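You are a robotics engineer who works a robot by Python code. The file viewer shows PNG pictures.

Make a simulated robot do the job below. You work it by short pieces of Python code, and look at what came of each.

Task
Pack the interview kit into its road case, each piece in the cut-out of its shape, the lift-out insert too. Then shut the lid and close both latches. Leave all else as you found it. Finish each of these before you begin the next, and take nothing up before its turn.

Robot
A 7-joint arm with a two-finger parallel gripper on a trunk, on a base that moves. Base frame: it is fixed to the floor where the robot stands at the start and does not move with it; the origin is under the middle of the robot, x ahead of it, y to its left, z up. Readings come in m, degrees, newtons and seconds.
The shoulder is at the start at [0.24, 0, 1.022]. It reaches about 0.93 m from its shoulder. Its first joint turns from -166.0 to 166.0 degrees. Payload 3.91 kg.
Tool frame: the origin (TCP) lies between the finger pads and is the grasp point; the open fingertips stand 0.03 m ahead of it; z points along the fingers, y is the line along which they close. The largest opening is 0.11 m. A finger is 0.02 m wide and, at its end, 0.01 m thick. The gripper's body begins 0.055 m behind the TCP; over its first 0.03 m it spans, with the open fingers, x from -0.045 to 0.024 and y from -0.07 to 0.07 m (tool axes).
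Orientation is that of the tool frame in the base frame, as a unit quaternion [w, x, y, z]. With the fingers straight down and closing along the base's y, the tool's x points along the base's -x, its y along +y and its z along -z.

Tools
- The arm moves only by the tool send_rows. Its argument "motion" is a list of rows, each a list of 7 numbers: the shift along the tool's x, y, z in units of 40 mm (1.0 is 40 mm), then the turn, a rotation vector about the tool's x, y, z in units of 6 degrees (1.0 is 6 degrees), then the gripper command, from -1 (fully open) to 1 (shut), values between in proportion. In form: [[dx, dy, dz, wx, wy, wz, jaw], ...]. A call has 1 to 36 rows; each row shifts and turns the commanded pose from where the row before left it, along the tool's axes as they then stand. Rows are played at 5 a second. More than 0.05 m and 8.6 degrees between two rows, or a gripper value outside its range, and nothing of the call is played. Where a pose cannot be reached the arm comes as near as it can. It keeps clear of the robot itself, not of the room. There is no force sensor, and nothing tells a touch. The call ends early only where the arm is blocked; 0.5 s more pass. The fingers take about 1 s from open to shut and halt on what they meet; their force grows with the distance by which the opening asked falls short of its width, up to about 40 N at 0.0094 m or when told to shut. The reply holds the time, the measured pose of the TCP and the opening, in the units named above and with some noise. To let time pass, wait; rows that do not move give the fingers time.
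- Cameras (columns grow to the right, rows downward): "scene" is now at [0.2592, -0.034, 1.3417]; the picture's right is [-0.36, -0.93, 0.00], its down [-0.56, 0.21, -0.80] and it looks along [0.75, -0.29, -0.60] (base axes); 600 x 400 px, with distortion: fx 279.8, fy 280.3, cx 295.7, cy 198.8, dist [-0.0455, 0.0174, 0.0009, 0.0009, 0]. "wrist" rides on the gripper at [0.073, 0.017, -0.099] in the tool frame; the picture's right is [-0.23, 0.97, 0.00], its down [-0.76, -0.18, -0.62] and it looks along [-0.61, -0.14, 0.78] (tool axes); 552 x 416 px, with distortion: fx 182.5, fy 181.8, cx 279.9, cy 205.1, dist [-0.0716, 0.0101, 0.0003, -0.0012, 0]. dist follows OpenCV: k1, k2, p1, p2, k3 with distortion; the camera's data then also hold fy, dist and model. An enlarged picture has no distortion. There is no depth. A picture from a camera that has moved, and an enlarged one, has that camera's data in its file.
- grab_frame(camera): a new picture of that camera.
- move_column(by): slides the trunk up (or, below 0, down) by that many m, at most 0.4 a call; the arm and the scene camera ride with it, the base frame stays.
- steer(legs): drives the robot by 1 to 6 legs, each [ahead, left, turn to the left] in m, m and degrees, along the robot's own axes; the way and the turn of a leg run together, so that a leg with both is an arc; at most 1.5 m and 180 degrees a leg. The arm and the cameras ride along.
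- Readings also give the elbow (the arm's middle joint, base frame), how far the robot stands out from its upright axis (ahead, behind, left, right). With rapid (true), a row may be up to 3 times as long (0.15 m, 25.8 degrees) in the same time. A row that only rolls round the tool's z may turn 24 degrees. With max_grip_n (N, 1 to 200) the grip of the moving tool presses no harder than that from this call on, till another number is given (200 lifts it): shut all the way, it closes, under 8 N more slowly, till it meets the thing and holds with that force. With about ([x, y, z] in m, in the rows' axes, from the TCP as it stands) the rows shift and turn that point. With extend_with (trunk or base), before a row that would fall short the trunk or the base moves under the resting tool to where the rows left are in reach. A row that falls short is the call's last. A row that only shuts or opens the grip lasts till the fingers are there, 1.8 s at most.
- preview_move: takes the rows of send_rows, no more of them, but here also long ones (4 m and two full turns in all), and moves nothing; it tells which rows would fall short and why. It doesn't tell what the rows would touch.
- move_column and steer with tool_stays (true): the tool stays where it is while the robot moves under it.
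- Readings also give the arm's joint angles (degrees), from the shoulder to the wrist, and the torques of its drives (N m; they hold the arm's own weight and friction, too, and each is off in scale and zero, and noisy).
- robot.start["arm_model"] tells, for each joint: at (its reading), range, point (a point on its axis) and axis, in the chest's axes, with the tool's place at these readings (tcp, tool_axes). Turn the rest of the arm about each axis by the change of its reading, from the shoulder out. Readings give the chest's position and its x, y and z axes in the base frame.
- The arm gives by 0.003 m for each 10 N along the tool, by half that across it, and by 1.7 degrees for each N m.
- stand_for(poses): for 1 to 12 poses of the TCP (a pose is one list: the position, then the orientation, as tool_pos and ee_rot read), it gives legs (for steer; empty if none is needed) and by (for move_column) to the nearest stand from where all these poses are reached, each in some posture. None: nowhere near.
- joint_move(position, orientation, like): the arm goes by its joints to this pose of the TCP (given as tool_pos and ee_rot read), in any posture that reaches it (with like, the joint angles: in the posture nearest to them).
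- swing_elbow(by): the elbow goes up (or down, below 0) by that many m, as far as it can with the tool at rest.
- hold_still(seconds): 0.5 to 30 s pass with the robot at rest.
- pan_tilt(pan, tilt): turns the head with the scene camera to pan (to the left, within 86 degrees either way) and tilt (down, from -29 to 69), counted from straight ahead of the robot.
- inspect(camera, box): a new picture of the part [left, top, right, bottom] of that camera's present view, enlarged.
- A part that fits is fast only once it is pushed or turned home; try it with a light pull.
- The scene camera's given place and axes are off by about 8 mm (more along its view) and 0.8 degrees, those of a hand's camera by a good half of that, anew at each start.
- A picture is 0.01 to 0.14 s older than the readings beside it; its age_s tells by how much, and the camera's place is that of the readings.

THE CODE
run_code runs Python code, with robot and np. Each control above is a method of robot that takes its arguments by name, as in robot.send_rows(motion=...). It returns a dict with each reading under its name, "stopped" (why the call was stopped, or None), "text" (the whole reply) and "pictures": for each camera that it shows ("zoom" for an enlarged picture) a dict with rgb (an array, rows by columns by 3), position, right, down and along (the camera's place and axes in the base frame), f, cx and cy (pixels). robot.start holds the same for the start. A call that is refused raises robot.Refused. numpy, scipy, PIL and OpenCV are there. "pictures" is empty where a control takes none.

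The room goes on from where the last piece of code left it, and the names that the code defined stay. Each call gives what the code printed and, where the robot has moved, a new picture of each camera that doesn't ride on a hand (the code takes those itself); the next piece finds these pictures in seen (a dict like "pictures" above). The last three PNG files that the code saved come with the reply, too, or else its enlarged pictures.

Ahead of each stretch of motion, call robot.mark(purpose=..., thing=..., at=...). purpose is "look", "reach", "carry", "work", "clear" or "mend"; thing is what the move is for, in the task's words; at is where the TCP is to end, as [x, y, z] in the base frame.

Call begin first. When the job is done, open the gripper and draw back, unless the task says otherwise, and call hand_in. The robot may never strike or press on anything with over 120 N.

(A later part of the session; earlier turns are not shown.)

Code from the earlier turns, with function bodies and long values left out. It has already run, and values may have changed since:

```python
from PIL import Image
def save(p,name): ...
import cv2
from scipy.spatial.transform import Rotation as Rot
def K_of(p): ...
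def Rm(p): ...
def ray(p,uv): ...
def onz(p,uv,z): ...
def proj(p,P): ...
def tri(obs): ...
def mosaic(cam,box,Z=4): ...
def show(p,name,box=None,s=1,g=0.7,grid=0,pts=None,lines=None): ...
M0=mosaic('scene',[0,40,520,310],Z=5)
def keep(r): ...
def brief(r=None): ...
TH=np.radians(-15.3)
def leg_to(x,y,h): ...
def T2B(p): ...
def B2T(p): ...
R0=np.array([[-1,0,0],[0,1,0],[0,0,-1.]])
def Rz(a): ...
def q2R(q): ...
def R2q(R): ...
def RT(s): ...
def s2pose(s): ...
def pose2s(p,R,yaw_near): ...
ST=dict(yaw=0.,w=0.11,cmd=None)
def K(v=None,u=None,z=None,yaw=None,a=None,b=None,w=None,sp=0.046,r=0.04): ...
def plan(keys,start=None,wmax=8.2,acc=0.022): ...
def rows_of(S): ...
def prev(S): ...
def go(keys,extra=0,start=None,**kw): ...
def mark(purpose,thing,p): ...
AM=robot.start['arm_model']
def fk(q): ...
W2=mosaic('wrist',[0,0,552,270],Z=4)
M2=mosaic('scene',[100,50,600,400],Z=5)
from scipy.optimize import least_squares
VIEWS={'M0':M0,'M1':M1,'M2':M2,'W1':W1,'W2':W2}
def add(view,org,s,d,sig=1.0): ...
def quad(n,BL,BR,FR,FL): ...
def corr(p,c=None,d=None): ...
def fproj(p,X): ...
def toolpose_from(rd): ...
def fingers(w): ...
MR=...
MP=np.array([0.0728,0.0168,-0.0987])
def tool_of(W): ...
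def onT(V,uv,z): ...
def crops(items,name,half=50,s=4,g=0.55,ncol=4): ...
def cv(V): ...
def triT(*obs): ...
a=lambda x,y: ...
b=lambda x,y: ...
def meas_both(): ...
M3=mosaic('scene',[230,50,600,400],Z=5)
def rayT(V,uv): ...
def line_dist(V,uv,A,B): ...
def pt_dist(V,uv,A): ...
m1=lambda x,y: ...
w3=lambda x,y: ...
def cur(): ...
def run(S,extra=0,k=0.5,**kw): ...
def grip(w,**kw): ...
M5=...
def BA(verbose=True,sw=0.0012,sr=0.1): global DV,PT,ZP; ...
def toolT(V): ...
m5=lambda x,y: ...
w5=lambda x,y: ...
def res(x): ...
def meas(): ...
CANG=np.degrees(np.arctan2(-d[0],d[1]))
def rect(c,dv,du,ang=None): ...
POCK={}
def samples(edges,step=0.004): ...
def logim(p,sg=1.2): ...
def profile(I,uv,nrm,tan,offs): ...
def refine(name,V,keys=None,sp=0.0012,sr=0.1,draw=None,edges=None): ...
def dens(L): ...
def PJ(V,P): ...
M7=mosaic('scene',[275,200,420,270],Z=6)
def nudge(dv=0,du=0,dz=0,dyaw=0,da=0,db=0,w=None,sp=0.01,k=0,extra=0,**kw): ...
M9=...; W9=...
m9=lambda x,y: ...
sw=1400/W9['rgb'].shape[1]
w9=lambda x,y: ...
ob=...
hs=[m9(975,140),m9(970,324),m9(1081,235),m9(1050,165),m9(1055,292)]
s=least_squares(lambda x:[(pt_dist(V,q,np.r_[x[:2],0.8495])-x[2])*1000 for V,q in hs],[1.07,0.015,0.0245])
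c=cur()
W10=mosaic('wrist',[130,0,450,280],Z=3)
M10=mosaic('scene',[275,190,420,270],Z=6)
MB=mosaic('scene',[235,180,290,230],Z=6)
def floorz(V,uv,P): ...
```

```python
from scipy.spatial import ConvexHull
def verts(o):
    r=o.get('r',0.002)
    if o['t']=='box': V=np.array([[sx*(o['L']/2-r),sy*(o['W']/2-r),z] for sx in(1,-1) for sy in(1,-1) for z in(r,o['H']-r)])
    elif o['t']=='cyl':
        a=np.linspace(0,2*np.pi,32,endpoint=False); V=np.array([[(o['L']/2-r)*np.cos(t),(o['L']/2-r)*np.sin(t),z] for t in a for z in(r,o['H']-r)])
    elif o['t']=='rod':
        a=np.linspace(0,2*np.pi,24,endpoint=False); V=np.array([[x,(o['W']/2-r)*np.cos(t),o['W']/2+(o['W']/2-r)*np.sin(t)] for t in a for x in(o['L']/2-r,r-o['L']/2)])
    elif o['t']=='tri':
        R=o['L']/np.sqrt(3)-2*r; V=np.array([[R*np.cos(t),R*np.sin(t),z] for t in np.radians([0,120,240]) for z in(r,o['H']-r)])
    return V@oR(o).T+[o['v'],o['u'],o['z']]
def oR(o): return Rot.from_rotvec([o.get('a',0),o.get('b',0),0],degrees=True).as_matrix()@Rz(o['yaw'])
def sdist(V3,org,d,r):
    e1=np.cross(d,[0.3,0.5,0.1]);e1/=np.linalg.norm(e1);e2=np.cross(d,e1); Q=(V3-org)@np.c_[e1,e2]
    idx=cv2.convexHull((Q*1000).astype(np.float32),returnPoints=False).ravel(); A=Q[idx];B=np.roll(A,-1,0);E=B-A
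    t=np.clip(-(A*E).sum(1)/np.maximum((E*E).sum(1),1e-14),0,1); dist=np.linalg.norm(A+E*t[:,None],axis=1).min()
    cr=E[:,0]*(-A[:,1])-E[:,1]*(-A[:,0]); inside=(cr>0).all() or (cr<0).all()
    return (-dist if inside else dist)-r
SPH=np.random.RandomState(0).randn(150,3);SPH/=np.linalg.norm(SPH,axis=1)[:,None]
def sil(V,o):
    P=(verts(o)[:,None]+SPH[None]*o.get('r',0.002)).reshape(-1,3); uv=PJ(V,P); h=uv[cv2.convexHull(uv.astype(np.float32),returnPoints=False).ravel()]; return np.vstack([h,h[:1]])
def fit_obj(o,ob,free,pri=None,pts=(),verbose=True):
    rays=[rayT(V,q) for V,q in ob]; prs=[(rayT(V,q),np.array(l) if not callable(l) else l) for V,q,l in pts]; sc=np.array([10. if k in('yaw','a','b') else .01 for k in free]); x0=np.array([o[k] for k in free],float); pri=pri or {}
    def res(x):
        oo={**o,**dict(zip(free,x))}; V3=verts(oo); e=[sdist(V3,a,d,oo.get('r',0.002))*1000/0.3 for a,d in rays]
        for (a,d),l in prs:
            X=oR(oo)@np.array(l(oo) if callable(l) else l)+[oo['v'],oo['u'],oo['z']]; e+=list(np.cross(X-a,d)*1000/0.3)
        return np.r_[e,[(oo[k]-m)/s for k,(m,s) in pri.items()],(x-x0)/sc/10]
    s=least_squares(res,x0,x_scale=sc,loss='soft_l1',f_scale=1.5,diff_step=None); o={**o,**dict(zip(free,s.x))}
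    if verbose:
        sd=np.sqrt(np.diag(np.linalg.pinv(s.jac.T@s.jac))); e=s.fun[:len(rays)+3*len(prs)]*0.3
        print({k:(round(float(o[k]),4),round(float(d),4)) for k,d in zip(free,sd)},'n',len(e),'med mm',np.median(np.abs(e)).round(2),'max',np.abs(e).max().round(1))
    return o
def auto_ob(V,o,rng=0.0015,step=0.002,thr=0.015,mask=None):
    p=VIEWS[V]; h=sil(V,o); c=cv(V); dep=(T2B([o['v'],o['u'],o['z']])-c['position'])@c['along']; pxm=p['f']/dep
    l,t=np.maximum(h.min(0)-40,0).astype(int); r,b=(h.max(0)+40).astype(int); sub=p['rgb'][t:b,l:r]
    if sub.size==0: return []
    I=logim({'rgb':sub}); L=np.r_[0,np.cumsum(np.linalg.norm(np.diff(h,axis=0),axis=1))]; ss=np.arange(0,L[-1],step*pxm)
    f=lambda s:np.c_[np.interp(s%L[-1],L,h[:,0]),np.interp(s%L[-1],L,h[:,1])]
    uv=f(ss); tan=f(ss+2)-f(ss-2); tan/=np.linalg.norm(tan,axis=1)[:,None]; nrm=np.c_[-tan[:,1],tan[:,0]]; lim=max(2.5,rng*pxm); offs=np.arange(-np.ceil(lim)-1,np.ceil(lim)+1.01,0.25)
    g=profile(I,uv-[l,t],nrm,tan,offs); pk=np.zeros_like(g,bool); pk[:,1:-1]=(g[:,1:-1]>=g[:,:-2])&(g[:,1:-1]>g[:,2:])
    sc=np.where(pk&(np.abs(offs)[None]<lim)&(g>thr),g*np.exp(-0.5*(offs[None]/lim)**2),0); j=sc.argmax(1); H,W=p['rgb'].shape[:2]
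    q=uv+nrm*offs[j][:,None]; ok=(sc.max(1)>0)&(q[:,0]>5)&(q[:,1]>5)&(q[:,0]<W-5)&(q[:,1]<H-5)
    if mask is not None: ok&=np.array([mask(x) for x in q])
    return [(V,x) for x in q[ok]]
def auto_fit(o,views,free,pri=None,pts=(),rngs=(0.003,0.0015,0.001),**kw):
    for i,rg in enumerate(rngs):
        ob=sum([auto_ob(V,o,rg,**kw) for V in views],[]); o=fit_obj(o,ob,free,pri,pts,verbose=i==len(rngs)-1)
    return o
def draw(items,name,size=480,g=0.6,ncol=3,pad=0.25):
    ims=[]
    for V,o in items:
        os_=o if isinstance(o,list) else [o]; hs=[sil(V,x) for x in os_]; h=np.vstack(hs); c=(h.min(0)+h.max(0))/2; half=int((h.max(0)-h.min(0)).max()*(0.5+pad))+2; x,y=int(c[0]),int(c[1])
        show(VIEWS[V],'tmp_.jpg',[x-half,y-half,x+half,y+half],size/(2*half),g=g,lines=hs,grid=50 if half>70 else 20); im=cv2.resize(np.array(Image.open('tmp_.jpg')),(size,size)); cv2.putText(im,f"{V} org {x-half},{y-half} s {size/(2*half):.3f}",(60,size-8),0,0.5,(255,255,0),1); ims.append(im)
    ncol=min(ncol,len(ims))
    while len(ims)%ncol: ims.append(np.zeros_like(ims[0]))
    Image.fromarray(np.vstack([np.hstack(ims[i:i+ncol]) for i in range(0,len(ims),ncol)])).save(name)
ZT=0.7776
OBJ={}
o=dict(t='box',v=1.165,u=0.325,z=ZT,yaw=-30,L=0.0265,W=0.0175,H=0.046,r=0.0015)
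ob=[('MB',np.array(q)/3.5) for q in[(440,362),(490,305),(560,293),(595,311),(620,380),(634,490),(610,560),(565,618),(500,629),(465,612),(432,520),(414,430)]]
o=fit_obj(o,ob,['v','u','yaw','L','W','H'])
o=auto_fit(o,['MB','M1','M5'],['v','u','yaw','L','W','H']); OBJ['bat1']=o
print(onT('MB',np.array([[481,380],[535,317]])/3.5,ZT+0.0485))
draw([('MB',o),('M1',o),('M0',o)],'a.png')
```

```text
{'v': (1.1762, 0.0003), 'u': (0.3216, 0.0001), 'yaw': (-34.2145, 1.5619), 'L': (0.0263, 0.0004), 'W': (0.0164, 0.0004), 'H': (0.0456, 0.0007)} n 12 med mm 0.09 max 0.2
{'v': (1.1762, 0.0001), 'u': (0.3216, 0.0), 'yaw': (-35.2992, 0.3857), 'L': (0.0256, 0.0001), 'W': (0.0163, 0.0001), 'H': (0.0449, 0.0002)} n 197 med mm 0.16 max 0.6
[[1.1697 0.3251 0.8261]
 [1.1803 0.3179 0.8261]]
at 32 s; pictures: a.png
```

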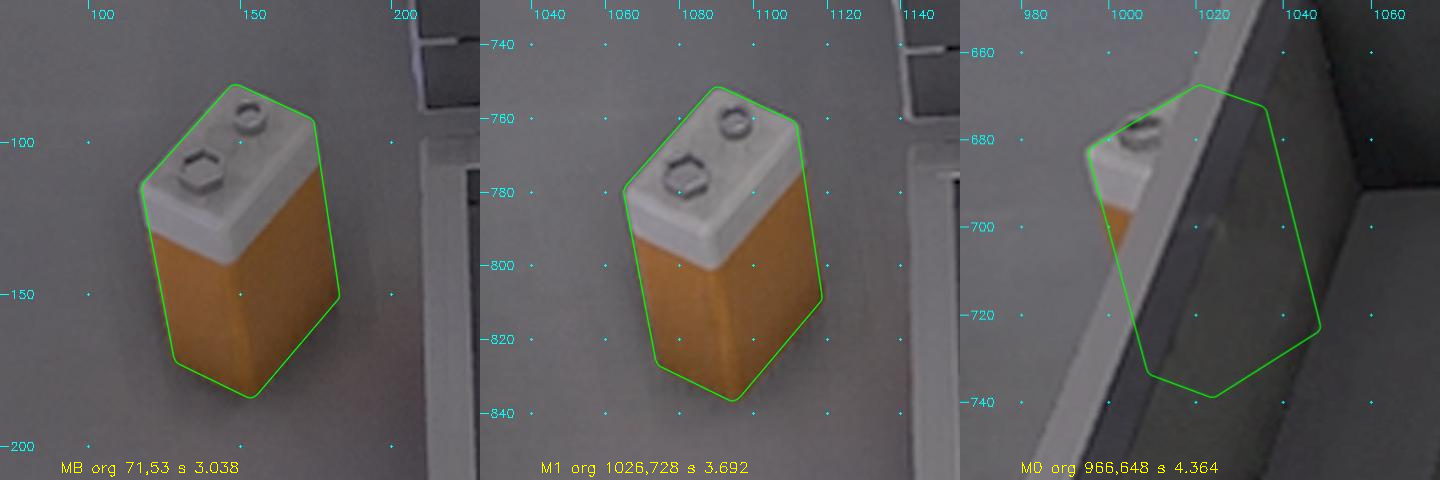

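```python
def boxpts(lo,hi,st=0.006):
    g=[np.linspace(a,b,max(2,int(np.ceil((b-a)/st))+1)) for a,b in zip(lo,hi)]; P=np.array(np.meshgrid(*g,indexing='ij')).reshape(3,-1).T
    return P[(np.isclose(P,lo)|np.isclose(P,hi)).any(1)]
def cylpts(r,z0,z1): return np.array([[r*np.cos(t),r*np.sin(t),z] for t in np.linspace(0,2*np.pi,32,endpoint=False) for z in np.linspace(z0,z1,6)])
FIX={'body':boxpts((-.024,-.062,-.105),(.024,.062,-.055)),'side':boxpts((-.047,-.025,-.125),(-.024,.025,-.068)),'flange':cylpts(.043,-.165,-.108),'wrist':SPH*0.058+[0,0,-.205],
     'cam':boxpts((-.018,-.015,-.03),(.018,.015,.003))@MR.T+MP,'arm':np.linspace([.04,.01,-.145],[.09,.02,-.13],8)}
def hand(w):
    d=dict(FIX); F=np.vstack([boxpts((-.01,w/2,.012),(.01,w/2+.01,.03),.004),boxpts((-.01,w/2,-.043),(.01,w/2+.016,.012)),boxpts((-.014,w/2,-.06),(.014,w/2+.018,-.04))]); d['fing']=np.vstack([F,F*[1,-1,1]]); return d
def handT(s,w=None):
    R=RT(s); return {k:P@R.T+s[:3] for k,P in hand(s[6] if w is None else w).items()}
def hull2(V,P):
    uv=PJ(V,P); h=uv[cv2.convexHull(uv.astype(np.float32),returnPoints=False).ravel()]; return np.vstack([h,h[:1]])
ST['yaw']=90; s5=toolT('W5'); ST['yaw']=35; s2=toolT('W2'); ST['yaw']=270
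show(M5,'a.png',[250,0,850,450],2,g=0.6,lines=[hull2('M5',P) for k,P in handT(s5,0.0354).items()])
show(M2,'b.png',[1350,200,2200,1150],1.1,g=0.6,lines=[hull2('M2',P) for k,P in handT(s2,0.09).items()])
def mkbox(lo,hi,R=np.eye(3),org=(0,0,0)):
    lo,hi=np.array(lo,float),np.array(hi,float); return (R@((lo+hi)/2)+org,np.abs(hi-lo)/2,R)
def lidR(ang): return Rz(CANG)@Rot.from_euler('y',ang,degrees=True).as_matrix()
HINGE=np.array([1.1255,0.0745,0.8835])
def lidboxes(ang):
    R=lidR(ang); f=lambda lo,hi:mkbox(lo,hi,R,HINGE)
    return {'lidtop':f((-.305,-.213,.031),(0,.213,.044)),'lidL':f((-.305,.2,0),(0,.213,.044)),'lidR':f((-.305,-.213,0),(0,-.2,.044)),'lidB':f((-.013,-.213,0),(0,.213,.044)),'lidF':f((-.305,-.213,0),(-.292,.213,.044)),'lidlip':f((-.32,-.15,0),(-.3,.15,.02))}
ENV={'table':mkbox((.735,-.575,.74),(1.41,.725,ZT)),'rail':mkbox((1.387,-.575,.77),(1.41,.725,.82)),'wall':mkbox((1.46,-1,0),(1.6,1,2)),
 'caseL':mkbox((.819,.274,ZT),(1.124,.288,.883)),'caseR':mkbox((.819,-.138,ZT),(1.124,-.124,.883)),'caseF':mkbox((.818,-.138,ZT),(.833,.288,.883)),'caseB':mkbox((1.109,-.138,ZT),(1.124,.288,.883)),
 'foamF':mkbox((.83,-.125,ZT),(.9725,.275,.8628)),'foamL':mkbox((.97,-.125,ZT),(1.11,.275,.8133)),'ledgeL':mkbox((.97,.25,ZT),(1.11,.275,.846)),'ledgeR':mkbox((.97,-.125,ZT),(1.11,-.099,.846)),
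 'latchL':mkbox((.755,.165,.84),(.82,.215,.865)),'latchR':mkbox((.755,-.065,.84),(.82,-.015,.865)),**lidboxes(103.5)}
def sdfbox(P,b):
    q=np.abs((P-b[0])@b[2])-b[1]; return np.linalg.norm(np.maximum(q,0),axis=1)+np.minimum(q.max(1),0)
def objbox(o):
    L=o['L'];W=o.get('W',L) if o['t'] in('box','rod') else L;H=o.get('H',W) if o['t']!='rod' else W
    if o['t']=='tri': return mkbox((-L*.289,-L/2,0),(L*.577,L/2,H),oR(o),(o['v'],o['u'],o['z']))
    return mkbox((-L/2,-W/2,0),(L/2,W/2,H),oR(o),(o['v'],o['u'],o['z']))
def clear(S,skip=(),held=None,n=5,w=None,sub=2):
    S=np.atleast_2d(S); E={**ENV,**{k:objbox(o) for k,o in OBJ.items()}}; E={k:b for k,b in E.items() if k not in skip}; best={}
    if len(S)>1: S=np.array([np.interp(np.linspace(0,len(S)-1,(len(S)-1)*sub+1),np.arange(len(S)),S[:,j]) for j in range(7)]).T
    for i,s in enumerate(S):
        H=handT(s,w)
        if held is not None: H['held']=held@RT(s).T+s[:3]
        for hk,P in H.items():
            for k,b in E.items():
                d=sdfbox(P,b).min()
                if d<best.get((hk,k),(9,))[0]: best[(hk,k)]=(d,i/sub)
    print('clear:',[(k,round(float(v[0])*1000,1),v[1]) for k,v in sorted(best.items(),key=lambda x:x[1][0])[:n]])
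def grasp(P,yaw,a=0,b=0,depth=0.012,w=0.04):
    s=np.array([0,0,0,yaw,a,b,w],float); s[:3]=np.array(P)-RT(s)[:,2]*(0.03-depth); return s
def tilt(deg,toward):
    t=np.radians(toward); return -deg*np.sin(t),deg*np.cos(t)     # the hand's top leans toward that heading
o=OBJ['bat1']
for yaw in (235.3,55.3):
  for tl in (15,20,25,30):
    s=grasp([o['v'],o['u'],ZT+0.0453-0.006],yaw,*tilt(tl,55.3),depth=0.005,w=0.04); print(yaw,tl,end=' '); clear(s,skip=['bat1'],n=4)
```

```text
235.3 15 clear: [(('side', 'lidtop'), 5.2, 0.0), (('side', 'lidL'), 5.2, 0.0), (('flange', 'lidL'), 21.6, 0.0), (('flange', 'lidtop'), 21.6, 0.0)]
235.3 20 clear: [(('side', 'lidtop'), 13.5, 0.0), (('side', 'lidL'), 13.5, 0.0), (('fing', 'table'), 31.2, 0.0), (('flange', 'lidL'), 32.1, 0.0)]
235.3 25 clear: [(('side', 'lidtop'), 22.3, 0.0), (('side', 'lidL'), 22.3, 0.0), (('fing', 'table'), 30.5, 0.0), (('body', 'lidtop'), 40.4, 0.0)]
235.3 30 clear: [(('fing', 'table'), 30.0, 0.0), (('side', 'lidtop'), 31.3, 0.0), (('side', 'lidL'), 31.3, 0.0), (('fing', 'caseL'), 46.1, 0.0)]
55.3 15 clear: [(('cam', 'lidL'), -5.6, 0.0), (('cam', 'lidtop'), 15.5, 0.0), (('arm', 'lidL'), 17.8, 0.0), (('flange', 'lidL'), 21.6, 0.0)]
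55.3 20 clear: [(('cam', 'lidL'), -2.2, 0.0), (('cam', 'lidtop'), 17.3, 0.0), (('arm', 'lidL'), 22.2, 0.0), (('fing', 'table'), 31.2, 0.0)]
55.3 25 clear: [(('cam', 'lidL'), 6.5, 0.0), (('cam', 'lidtop'), 19.4, 0.0), (('fing', 'table'), 30.5, 0.0), (('arm', 'lidL'), 32.4, 0.0)]
55.3 30 clear: [(('cam', 'lidL'), 18.6, 0.0), (('cam', 'lidtop'), 22.5, 0.0), (('fing', 'table'), 30.0, 0.0), (('arm', 'lidL'), 45.2, 0.0)]
at 32 s; pictures: a.png, b.png
```

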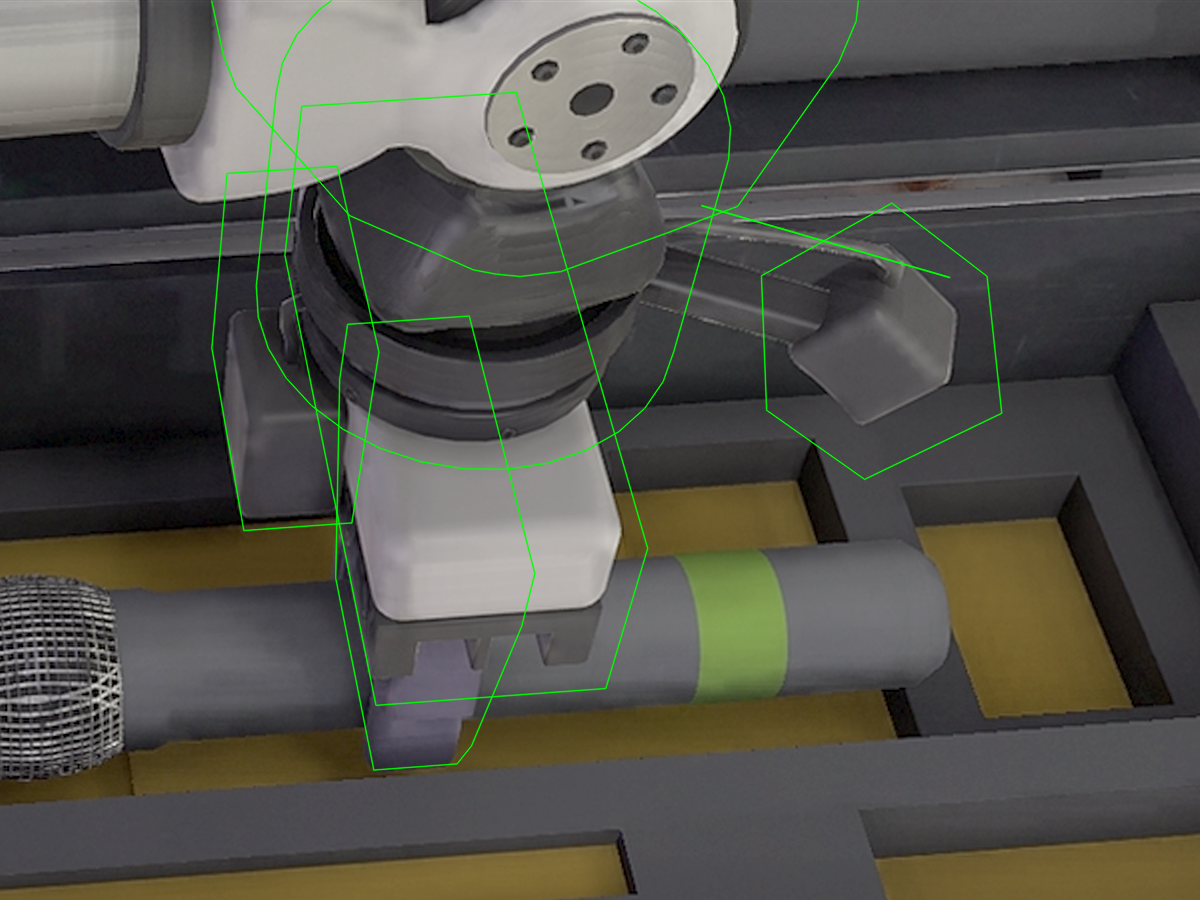

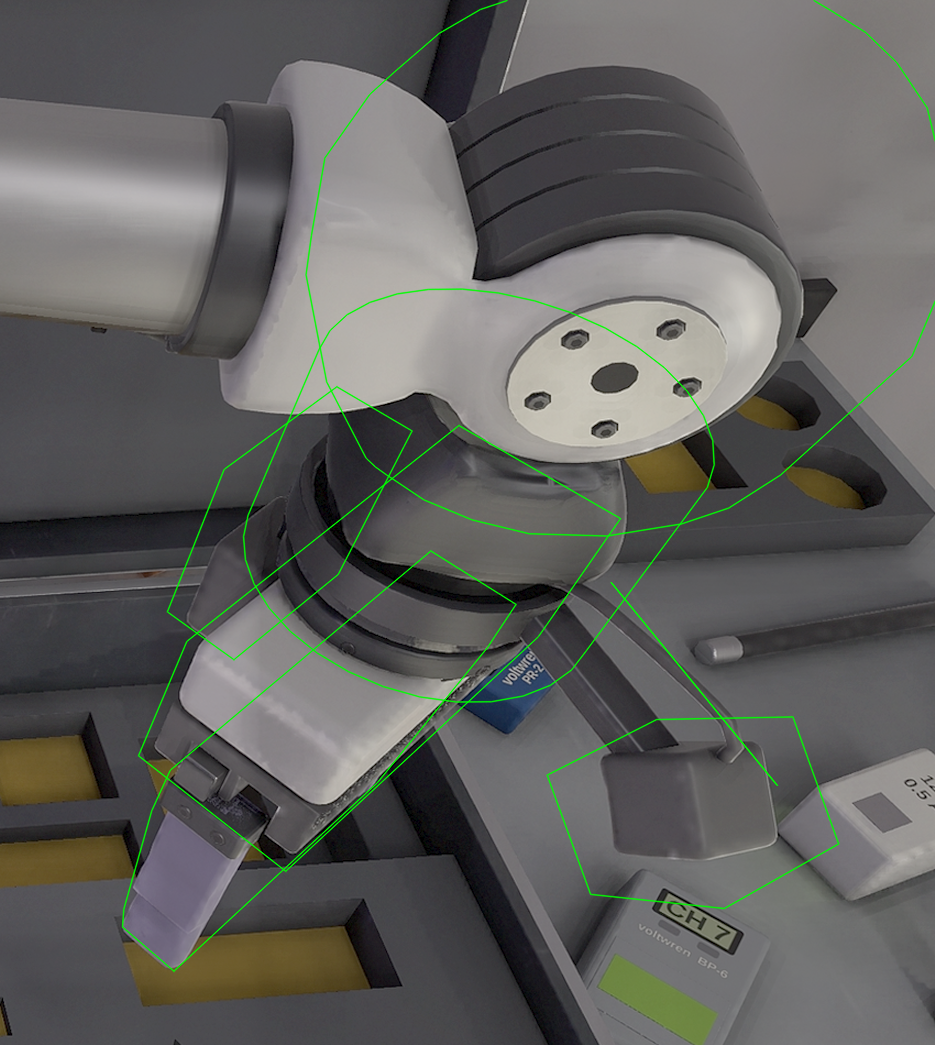

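```python
def KS(s,**kw): 
    d=dict(zip(('v','u','z','yaw','a','b','w'),s)); d.update(kw); return K(**d)
def back(s,d): 
    t=np.array(s,float); t[:3]-=RT(s)[:,2]*d; return t
def sT(s): return np.array(s[:3],float),RT(s)
def T2s(p,R,yaw,w=0.): return np.r_[pose2s(T2B(p),Rz(np.degrees(TH))@R,yaw),w]
def oT(o): return np.array([o['v'],o['u'],o['z']]),oR(o)
def hand_for(s,o,ot,w=0.):
    p,R=sT(s);po,Ro=oT(o);pt,Rt=oT(ot);D=Rt@Ro.T; return T2s(pt+D@(p-po),D@R,s[3]+ot['yaw']-o['yaw'],w)
def obj_at(o,s0,s1):
    p0,R0_=sT(s0);p1,R1=sT(s1);po,Ro=oT(o);D=R1@R0_.T;p=p1+D@(po-p0);t=T2s(p,D@Ro@R0,o['yaw']+s1[3]-s0[3]); return {**o,**dict(zip(('v','u','z','yaw','a','b'),t[:6]))}
def heldpts(o,s):
    b=objbox(o); P=boxpts(-b[1],b[1],0.01)@b[2].T+b[0]; p,R=sT(s); return (P-p)@R
g=grasp([o['v'],o['u'],ZT+0.0453-0.006],235.3,*tilt(20,55.3),depth=0.005,w=0.042)
c=cur(); c[6]=0.044
keys=[K(c[0]-0.003,None,0.885,sp=0.03,r=0.01),K(1.05,0.13,0.965,266,r=0.04),K(1.04,0.39,0.975,245,-8,4,r=0.07),KS(back(g,0.085),r=0.04),KS(back(g,0.025),r=0.01),KS(g,sp=0.015)]
S=plan(keys,start=c); clear(S,skip=['bat1'],n=8); prev(S)
mark('clear','second handheld microphone',[1.05,0.13,0.965]); grip(0.044)
mark('reach','9 V battery',g); run(plan(keys))
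W11=mosaic('wrist',[200,100,400,280],Z=5); VIEWS['W11']=W11; draw([('W11',OBJ['bat1'])],'a.png',size=800,pad=0.6)
M11=mosaic('scene',[235,180,420,270],Z=6); VIEWS['M11']=M11; show(M11,'b.png',None,1.3,g=0.6,grid=100)
```

```text
clear: [(('fing', 'foamL'), 0.7, 0.0), (('fing', 'caseB'), 0.9, 0.0), (('body', 'lidB'), 11.1, 0.0), (('side', 'lidtop'), 13.5, 15.0), (('side', 'lidL'), 13.5, 15.0), (('fing', 'lidB'), 21.0, 0.0), (('body', 'caseB'), 22.4, 0.0), (('fing', 'table'), 31.2, 15.0)]
15 rows: every row is in reach
grip: t 33.0 width 0.0441 at [  1.0688   0.111    0.8479 270.0931   0.1092  -5.3858] 
t 36.5 rows 15 at [  1.1795   0.3269   0.8393 235.3991 -16.6481  11.4004] err mm [-1.5 -1.7 -1.1] deg [ 0.1  -0.21  0.01] width 0.0425 
  q [-50.3, 82.4, 96.0, 78.0, 76.1, 85.1, -81.5] elbow [0.891 0.525 1.081] tau [0.07, 19.64, -8.69, 2.68, -0.39, -0.06, -0.11]
at 37 s; pictures: scene, a.png, b.png
```

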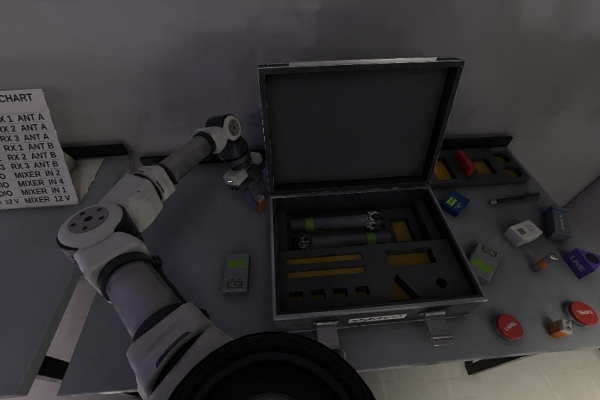

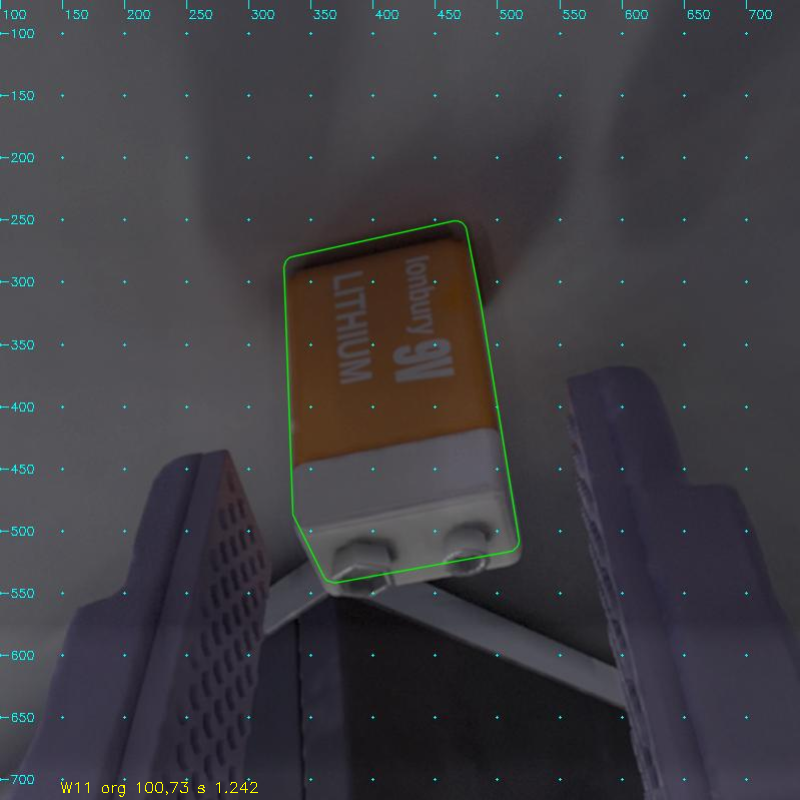

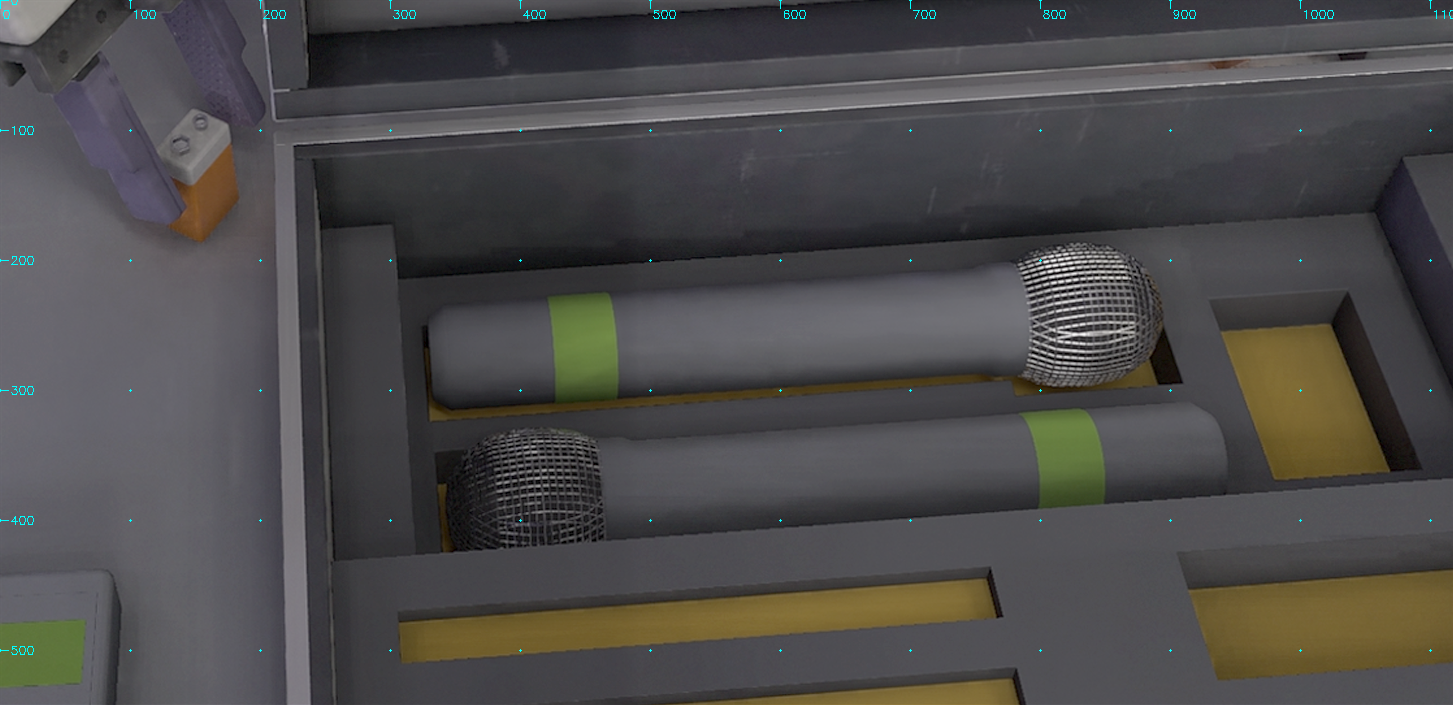

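```python
refine('M11',M11)
m=lambda x,y:('M11',np.array([x,y])/1.3)
for n,ob,v0 in(('B',[m(549,296),m(556,402),m(608,292),m(616,398),m(900,273),m(900,380)],1.0706),('A',[m(1021,413),m(1087,409),m(700,435)],1.013)):
    s=least_squares(lambda x:[(line_dist(V,q,np.array([v0-0.0004,0,x[0]]),np.array([v0+0.0004,.24,x[0]]))-0.018)*1000 for V,q in ob],[0.82]); print(n,'axis z',s.x,s.fun.round(1))
w=grip(0); G=np.r_[ST['m'],w]
W12=mosaic('wrist',[200,100,400,280],Z=5); VIEWS['W12']=W12
M12=mosaic('scene',[235,180,290,230],Z=6); VIEWS['M12']=M12
o=OBJ['bat1']; o.update(L=0.026,W=0.0165,H=0.0453)
o1=auto_fit(o,['W12'],['v','u','yaw'],rngs=(0.003,0.002,0.001))
draw([('W12',o1),('M12',o1)],'a.png',size=700)
```

```text
M11 edges 555 of 591 med px 0.23 d [ 0.0003  0.0003  0.0002  0.0236 -0.0084  0.0095]
B axis z [0.8219] [ 0.  -0.4  0.  -0.3 -0.4  0.4]
A axis z [0.819] [-0.  -0.3  0.3]
grip: t 37.3 width 0.0249 at [  1.1795   0.3271   0.8395 235.409  -16.6562  11.2937] 
{'v': (1.1743, 0.0001), 'u': (0.3195, 0.0001), 'yaw': (-36.8162, 0.6178)} n 74 med mm 0.19 max 0.9
at 37 s; pictures: scene, a.png
```

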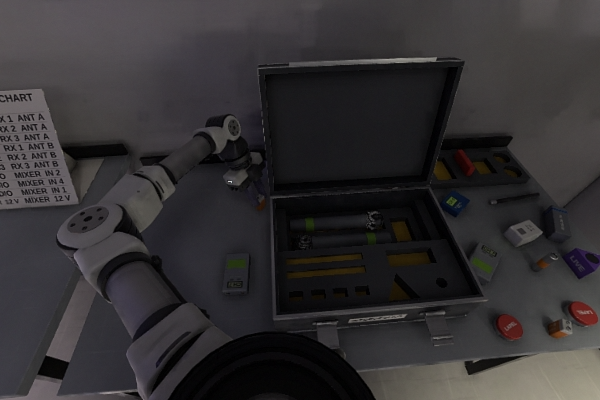

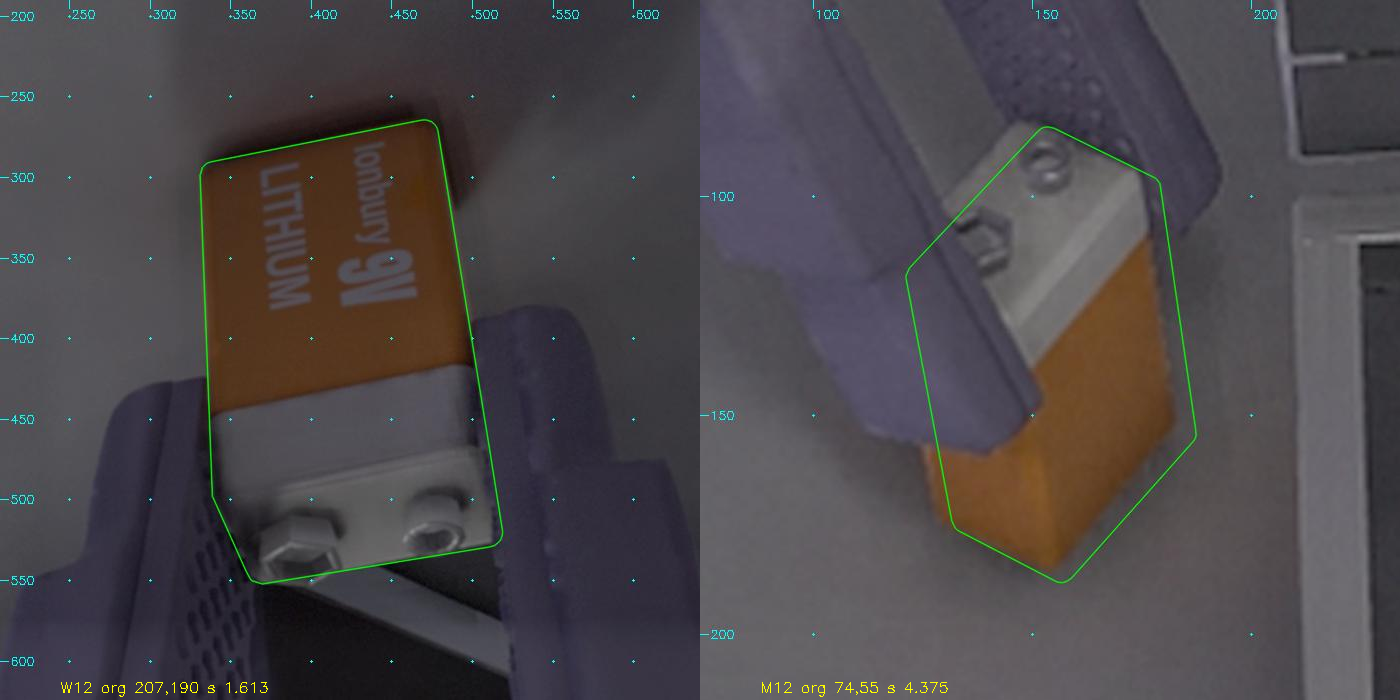

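```python
def pocket_obj(o,name,z,yaw):
    c=POCK[name][0]; return {**o,'v':c[0],'u':c[1],'z':z,'yaw':yaw,'a':0,'b':0}
G=np.r_[ST['m'],0]; ob_=dict(o1); ob_.update(yaw=-35,v=1.175,u=0.3203)
tg=pocket_obj(ob_,'bat1',0.8628+0.008,-90+CANG); h=hand_for(G,ob_,tg); print(h)
del OBJ['bat1']
keys=[K(G[0]+0.004,G[1]+0.018,G[2]+0.06,r=0.03),K(1.08,0.375,0.985,220,r=0.07),KS(h,z=0.985,r=0.04),KS(h,sp=0.03)]
S=plan(keys); clear(S,held=heldpts(ob_,G),w=0.025,n=7); prev(S)
```

```text
[  0.8758   0.2409   0.9327 180.2419  -0.2436  20.1225   0.    ]
clear: [(('held', 'table'), 0.3, 0.0), (('held', 'foamF'), 8.0, 13.0), (('side', 'lidtop'), 12.6, 0.0), (('side', 'lidL'), 12.6, 0.0), (('held', 'caseL'), 20.2, 12.5), (('fing', 'caseL'), 20.9, 13.0), (('body', 'lidtop'), 26.2, 3.0)]
13 rows: every row is in reach
at 37 s; pictures: scene
```

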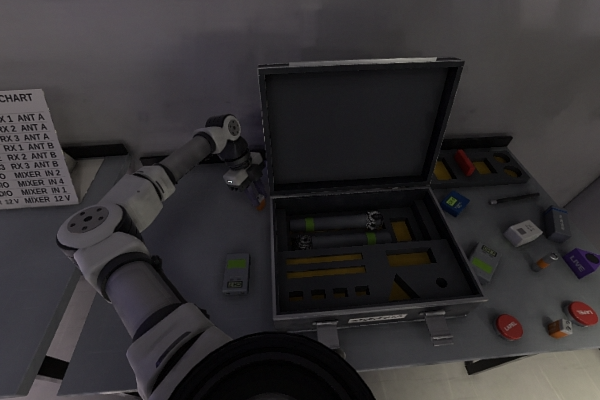

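```python
CNT=[20]
def boxof(cam,P,pad=0.0,mn=60):
    p=robot.grab_frame(camera=cam)['pictures'][cam]; p['cam']=cam; uv=proj(corr(p),T2B(np.array(P).reshape(-1,3))).reshape(-1,2); H,W=p['rgb'].shape[:2]
    lo,hi=uv.min(0)-pad,uv.max(0)+pad; c=(lo+hi)/2; hw=np.maximum((hi-lo)/2,mn/2)
    return [max(0,c[0]-hw[0]),max(0,c[1]-hw[1]),min(W,c[0]+hw[0]),min(H,c[1]+hw[1])]
def look(o,scene=True,ref=True,Zw=3.5,pad=45,keys=None,edges=None):
    CNT[0]+=1; n=CNT[0]; out=[]
    W=mosaic('wrist',[40,0,520,275],Z=Zw); VIEWS[f'W{n}']=W; out.append(f'W{n}')
    if ref: refine(f'W{n}',W,keys=keys,edges=edges,sp=0.0015)
    if scene:
        M=mosaic('scene',boxof('scene',verts(o),pad),Z=6); VIEWS[f'M{n}']=M; out.append(f'M{n}')
        if ref: refine(f'M{n}',M,keys=keys,edges=edges)
    return out
mark('carry','9 V battery',h-[0,0,0.036,0,0,0,0]); run(S)
oh=obj_at(ob_,G,ST['m']); vs=look(oh); print(toolT(vs[0]))
oh=obj_at(ob_,G,toolT(vs[0])); print(oh)
draw([(v,oh) for v in vs],'a.png',size=750,pad=0.6)
```

```text
t 40.3 rows 13 at [  0.875    0.2427   0.9311 180.17    -0.2003  19.9966] err mm [-0.8  1.7 -1.6] deg [-0.07  0.04 -0.13] width 0.0249 
  q [-64.8, 90.5, 93.5, 140.3, 73.0, 92.3, -75.4] elbow [0.819 0.582 1.142] tau [0.37, 12.81, -7.26, 1.99, -0.45, 0.07, -0.03]
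W21 edges 362 of 373 med px 0.45 d [-0.     -0.0009 -0.001  -0.0412 -0.0361  0.0921]
M21 edges 212 of 307 med px 0.26 d [ 0.0001  0.      0.0007 -0.0024  0.0131  0.0315]
[  0.8768   0.242    0.931  180.1229  -0.2721  20.0651]
{'t': 'box', 'v': np.float64(0.8687040375377473), 'u': np.float64(0.24173258143862625), 'z': np.float64(0.8691093942172339), 'yaw': np.float64(-90.27375242333068), 'L': 0.026, 'W': 0.0165, 'H': 0.0453, 'r': 0.0015, 'a': np.float64(-0.06878923203056475), 'b': np.float64(-0.05790384754241252)}
at 40 s; pictures: scene, a.png
```

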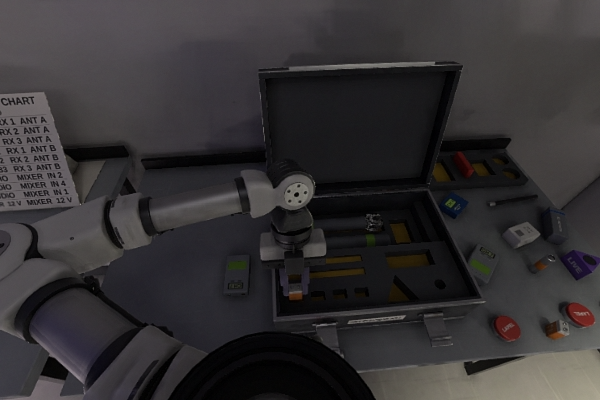

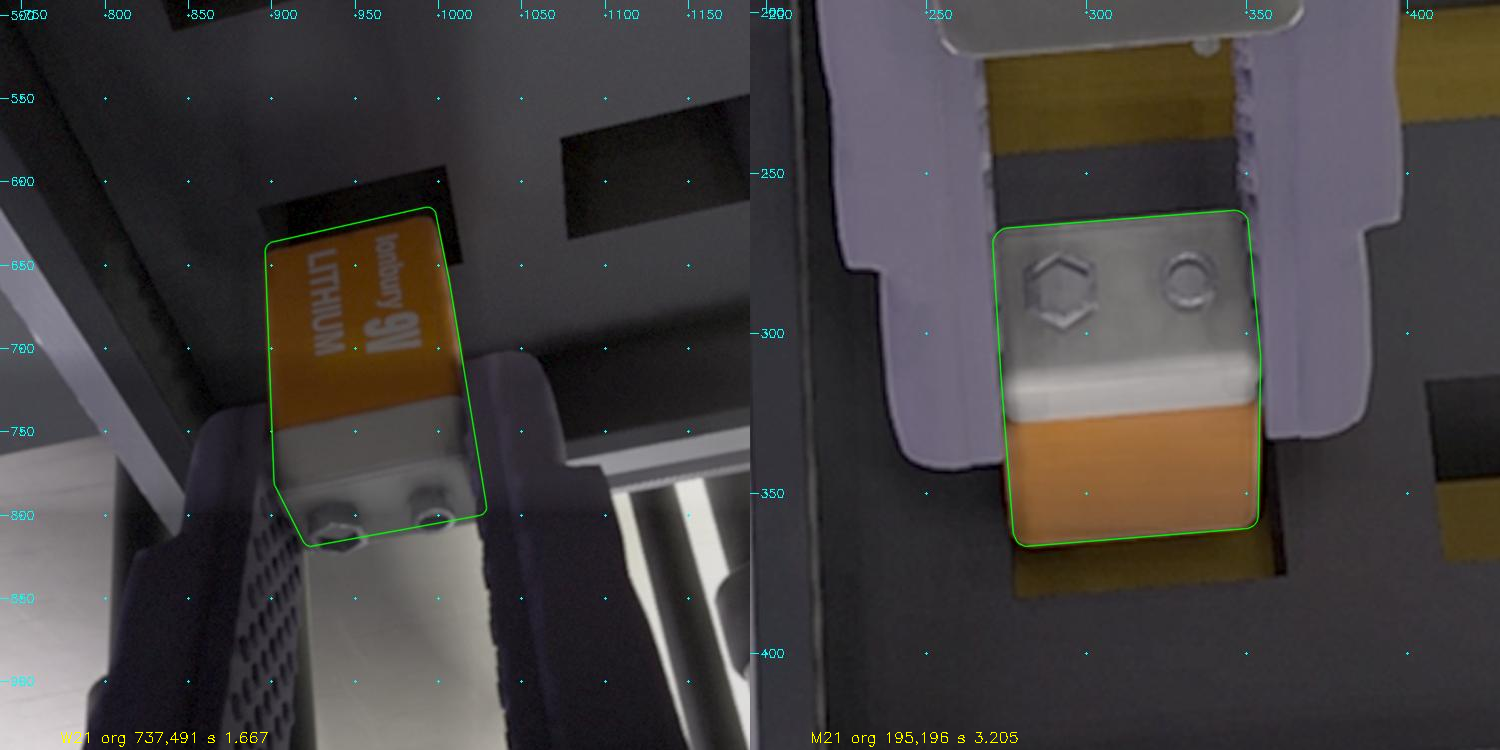

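```python
def correction(oh,tg,vW):
    s=np.r_[toolT(vW),0]; t=hand_for(s,oh,tg); d=t[:6]-s[:6]; print('delta mm',np.round(d[:3]*1000,1),'deg',d[3:].round(2)); return d
def insert(d,z_edge,w=None,sp=0.009,**kw):
    # d: whole correction; z_edge: how far the piece sinks before it meets the pocket's edge
    c=cur(); e=c.copy(); e[:6]+=d; m=e.copy(); m[2]=c[2]-max(z_edge-0.003,0.0005)
    return go([KS(m,sp=0.008,r=0.0015),KS(e,sp=sp)],k=0,**kw)
oh=auto_fit(oh,vs,['v','u','z','yaw','a','b'],pri={'yaw':(oh['yaw'],0.4),'a':(oh['a'],0.3),'b':(oh['b'],0.5)},rngs=(0.002,0.0012,0.001))
tg=pocket_obj(oh,'bat1',0.8345,-90+CANG); d=correction(oh,tg,vs[0])
insert(d,oh['z']-0.8628)
vs=look(tg); ot=obj_at(oh,np.r_[toolT('W21'),0],np.r_[toolT(vs[0]),0]); print({k:round(float(ot[k]),4) for k in('v','u','z','yaw')},POCK['bat1'][0]); draw([(v,ot) for v in vs],'a.png',size=600,pad=0.6)
```

```text
{'v': (0.8682, 0.0001), 'u': (0.242, 0.0001), 'z': (0.87, 0.0001), 'yaw': (-90.1884, 0.2664), 'a': (-0.0303, 0.1366), 'b': (0.2839, 0.1798)} n 131 med mm 0.18 max 0.9
delta mm [ -0.8  -1.3 -35.5] deg [ 0.03  0.02 -0.28]
t 41.7 rows 5 at [  0.8753   0.2384   0.8959 180.1907  -0.1342  19.5119] err mm [ 0.8 -2.2 -0.5] deg [-0.04  0.07 -0.26] width 0.0249 
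  q [-64.0, 89.3, 97.9, 140.0, 77.6, 90.2, -75.6] elbow [0.822 0.579 1.122] tau [0.27, 11.47, -6.69, 2.6, -0.37, -0.2, 0.01]
W22 edges 340 of 361 med px 0.41 d [-0.0008 -0.     -0.0012 -0.0413 -0.068   0.0713]
M22 edges 197 of 303 med px 0.27 d [ 0.      0.0001  0.0012 -0.0135  0.0112  0.0309]
{'v': 0.8693, 'u': 0.2391, 'z': 0.835, 'yaw': -90.1912} [0.8677 0.2407 0.8628]
at 42 s; pictures: scene, a.png
```

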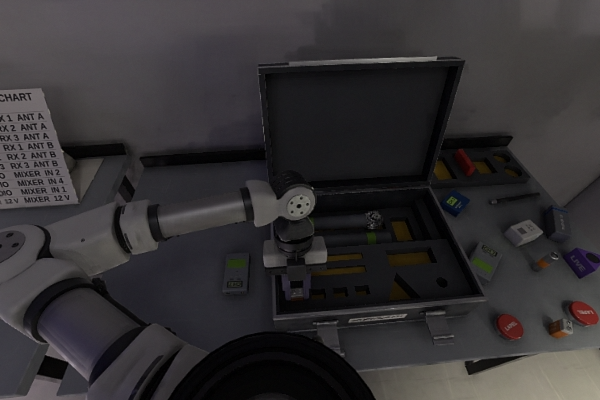

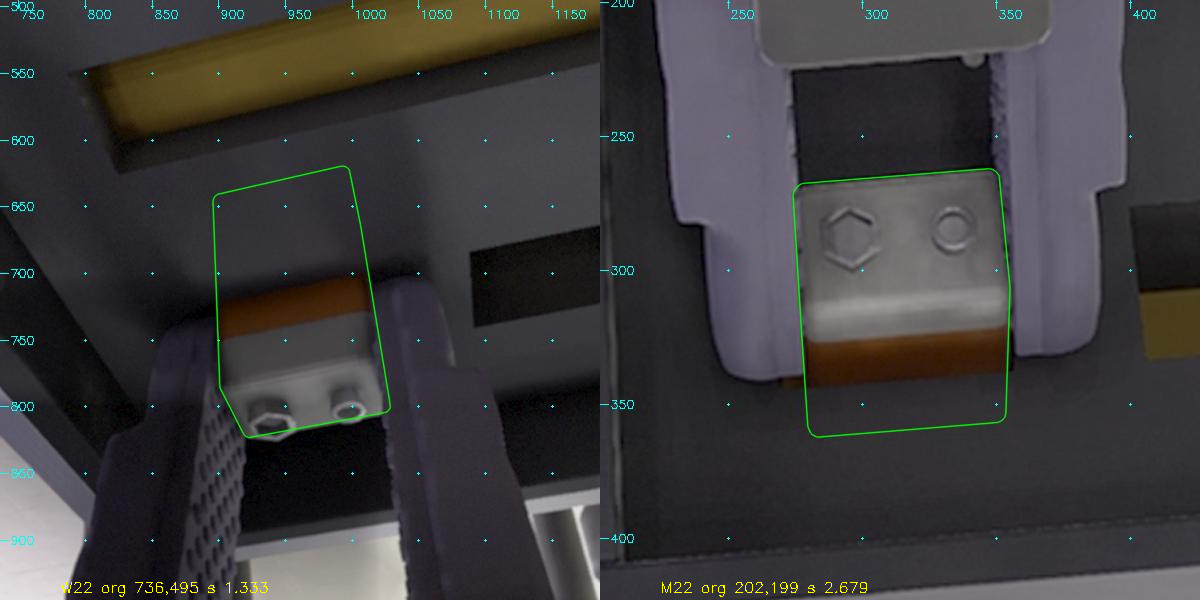

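```python
refine('M3',M3)
show(M3,'a.png',[980,480,1580,780],2.6,g=0.55,grid=50)
show(M0,'b.png',[1620,510,2170,660],2.8,g=0.55,grid=50)
show(W2,'c.png',[0,700,850,1100],1.8,g=0.5,grid=50)
for q4 in (2,30,60,90,120,140,147):
    q=np.array(AM['at']);q[3]=q4; t,R,P,A=fk(q); print(q4,np.linalg.norm(P[5]-P[1]).round(3),end='; ')
```

```text
M3 edges 1052 of 1052 med px 0.19 d [-0.0001 -0.0001  0.0005 -0.0228  0.0223 -0.0088]
2 0.721; 30 0.714; 60 0.659; 90 0.559; 120 0.421; 140 0.313; 147 0.272;
at 42 s; pictures: a.png, b.png, c.png
```

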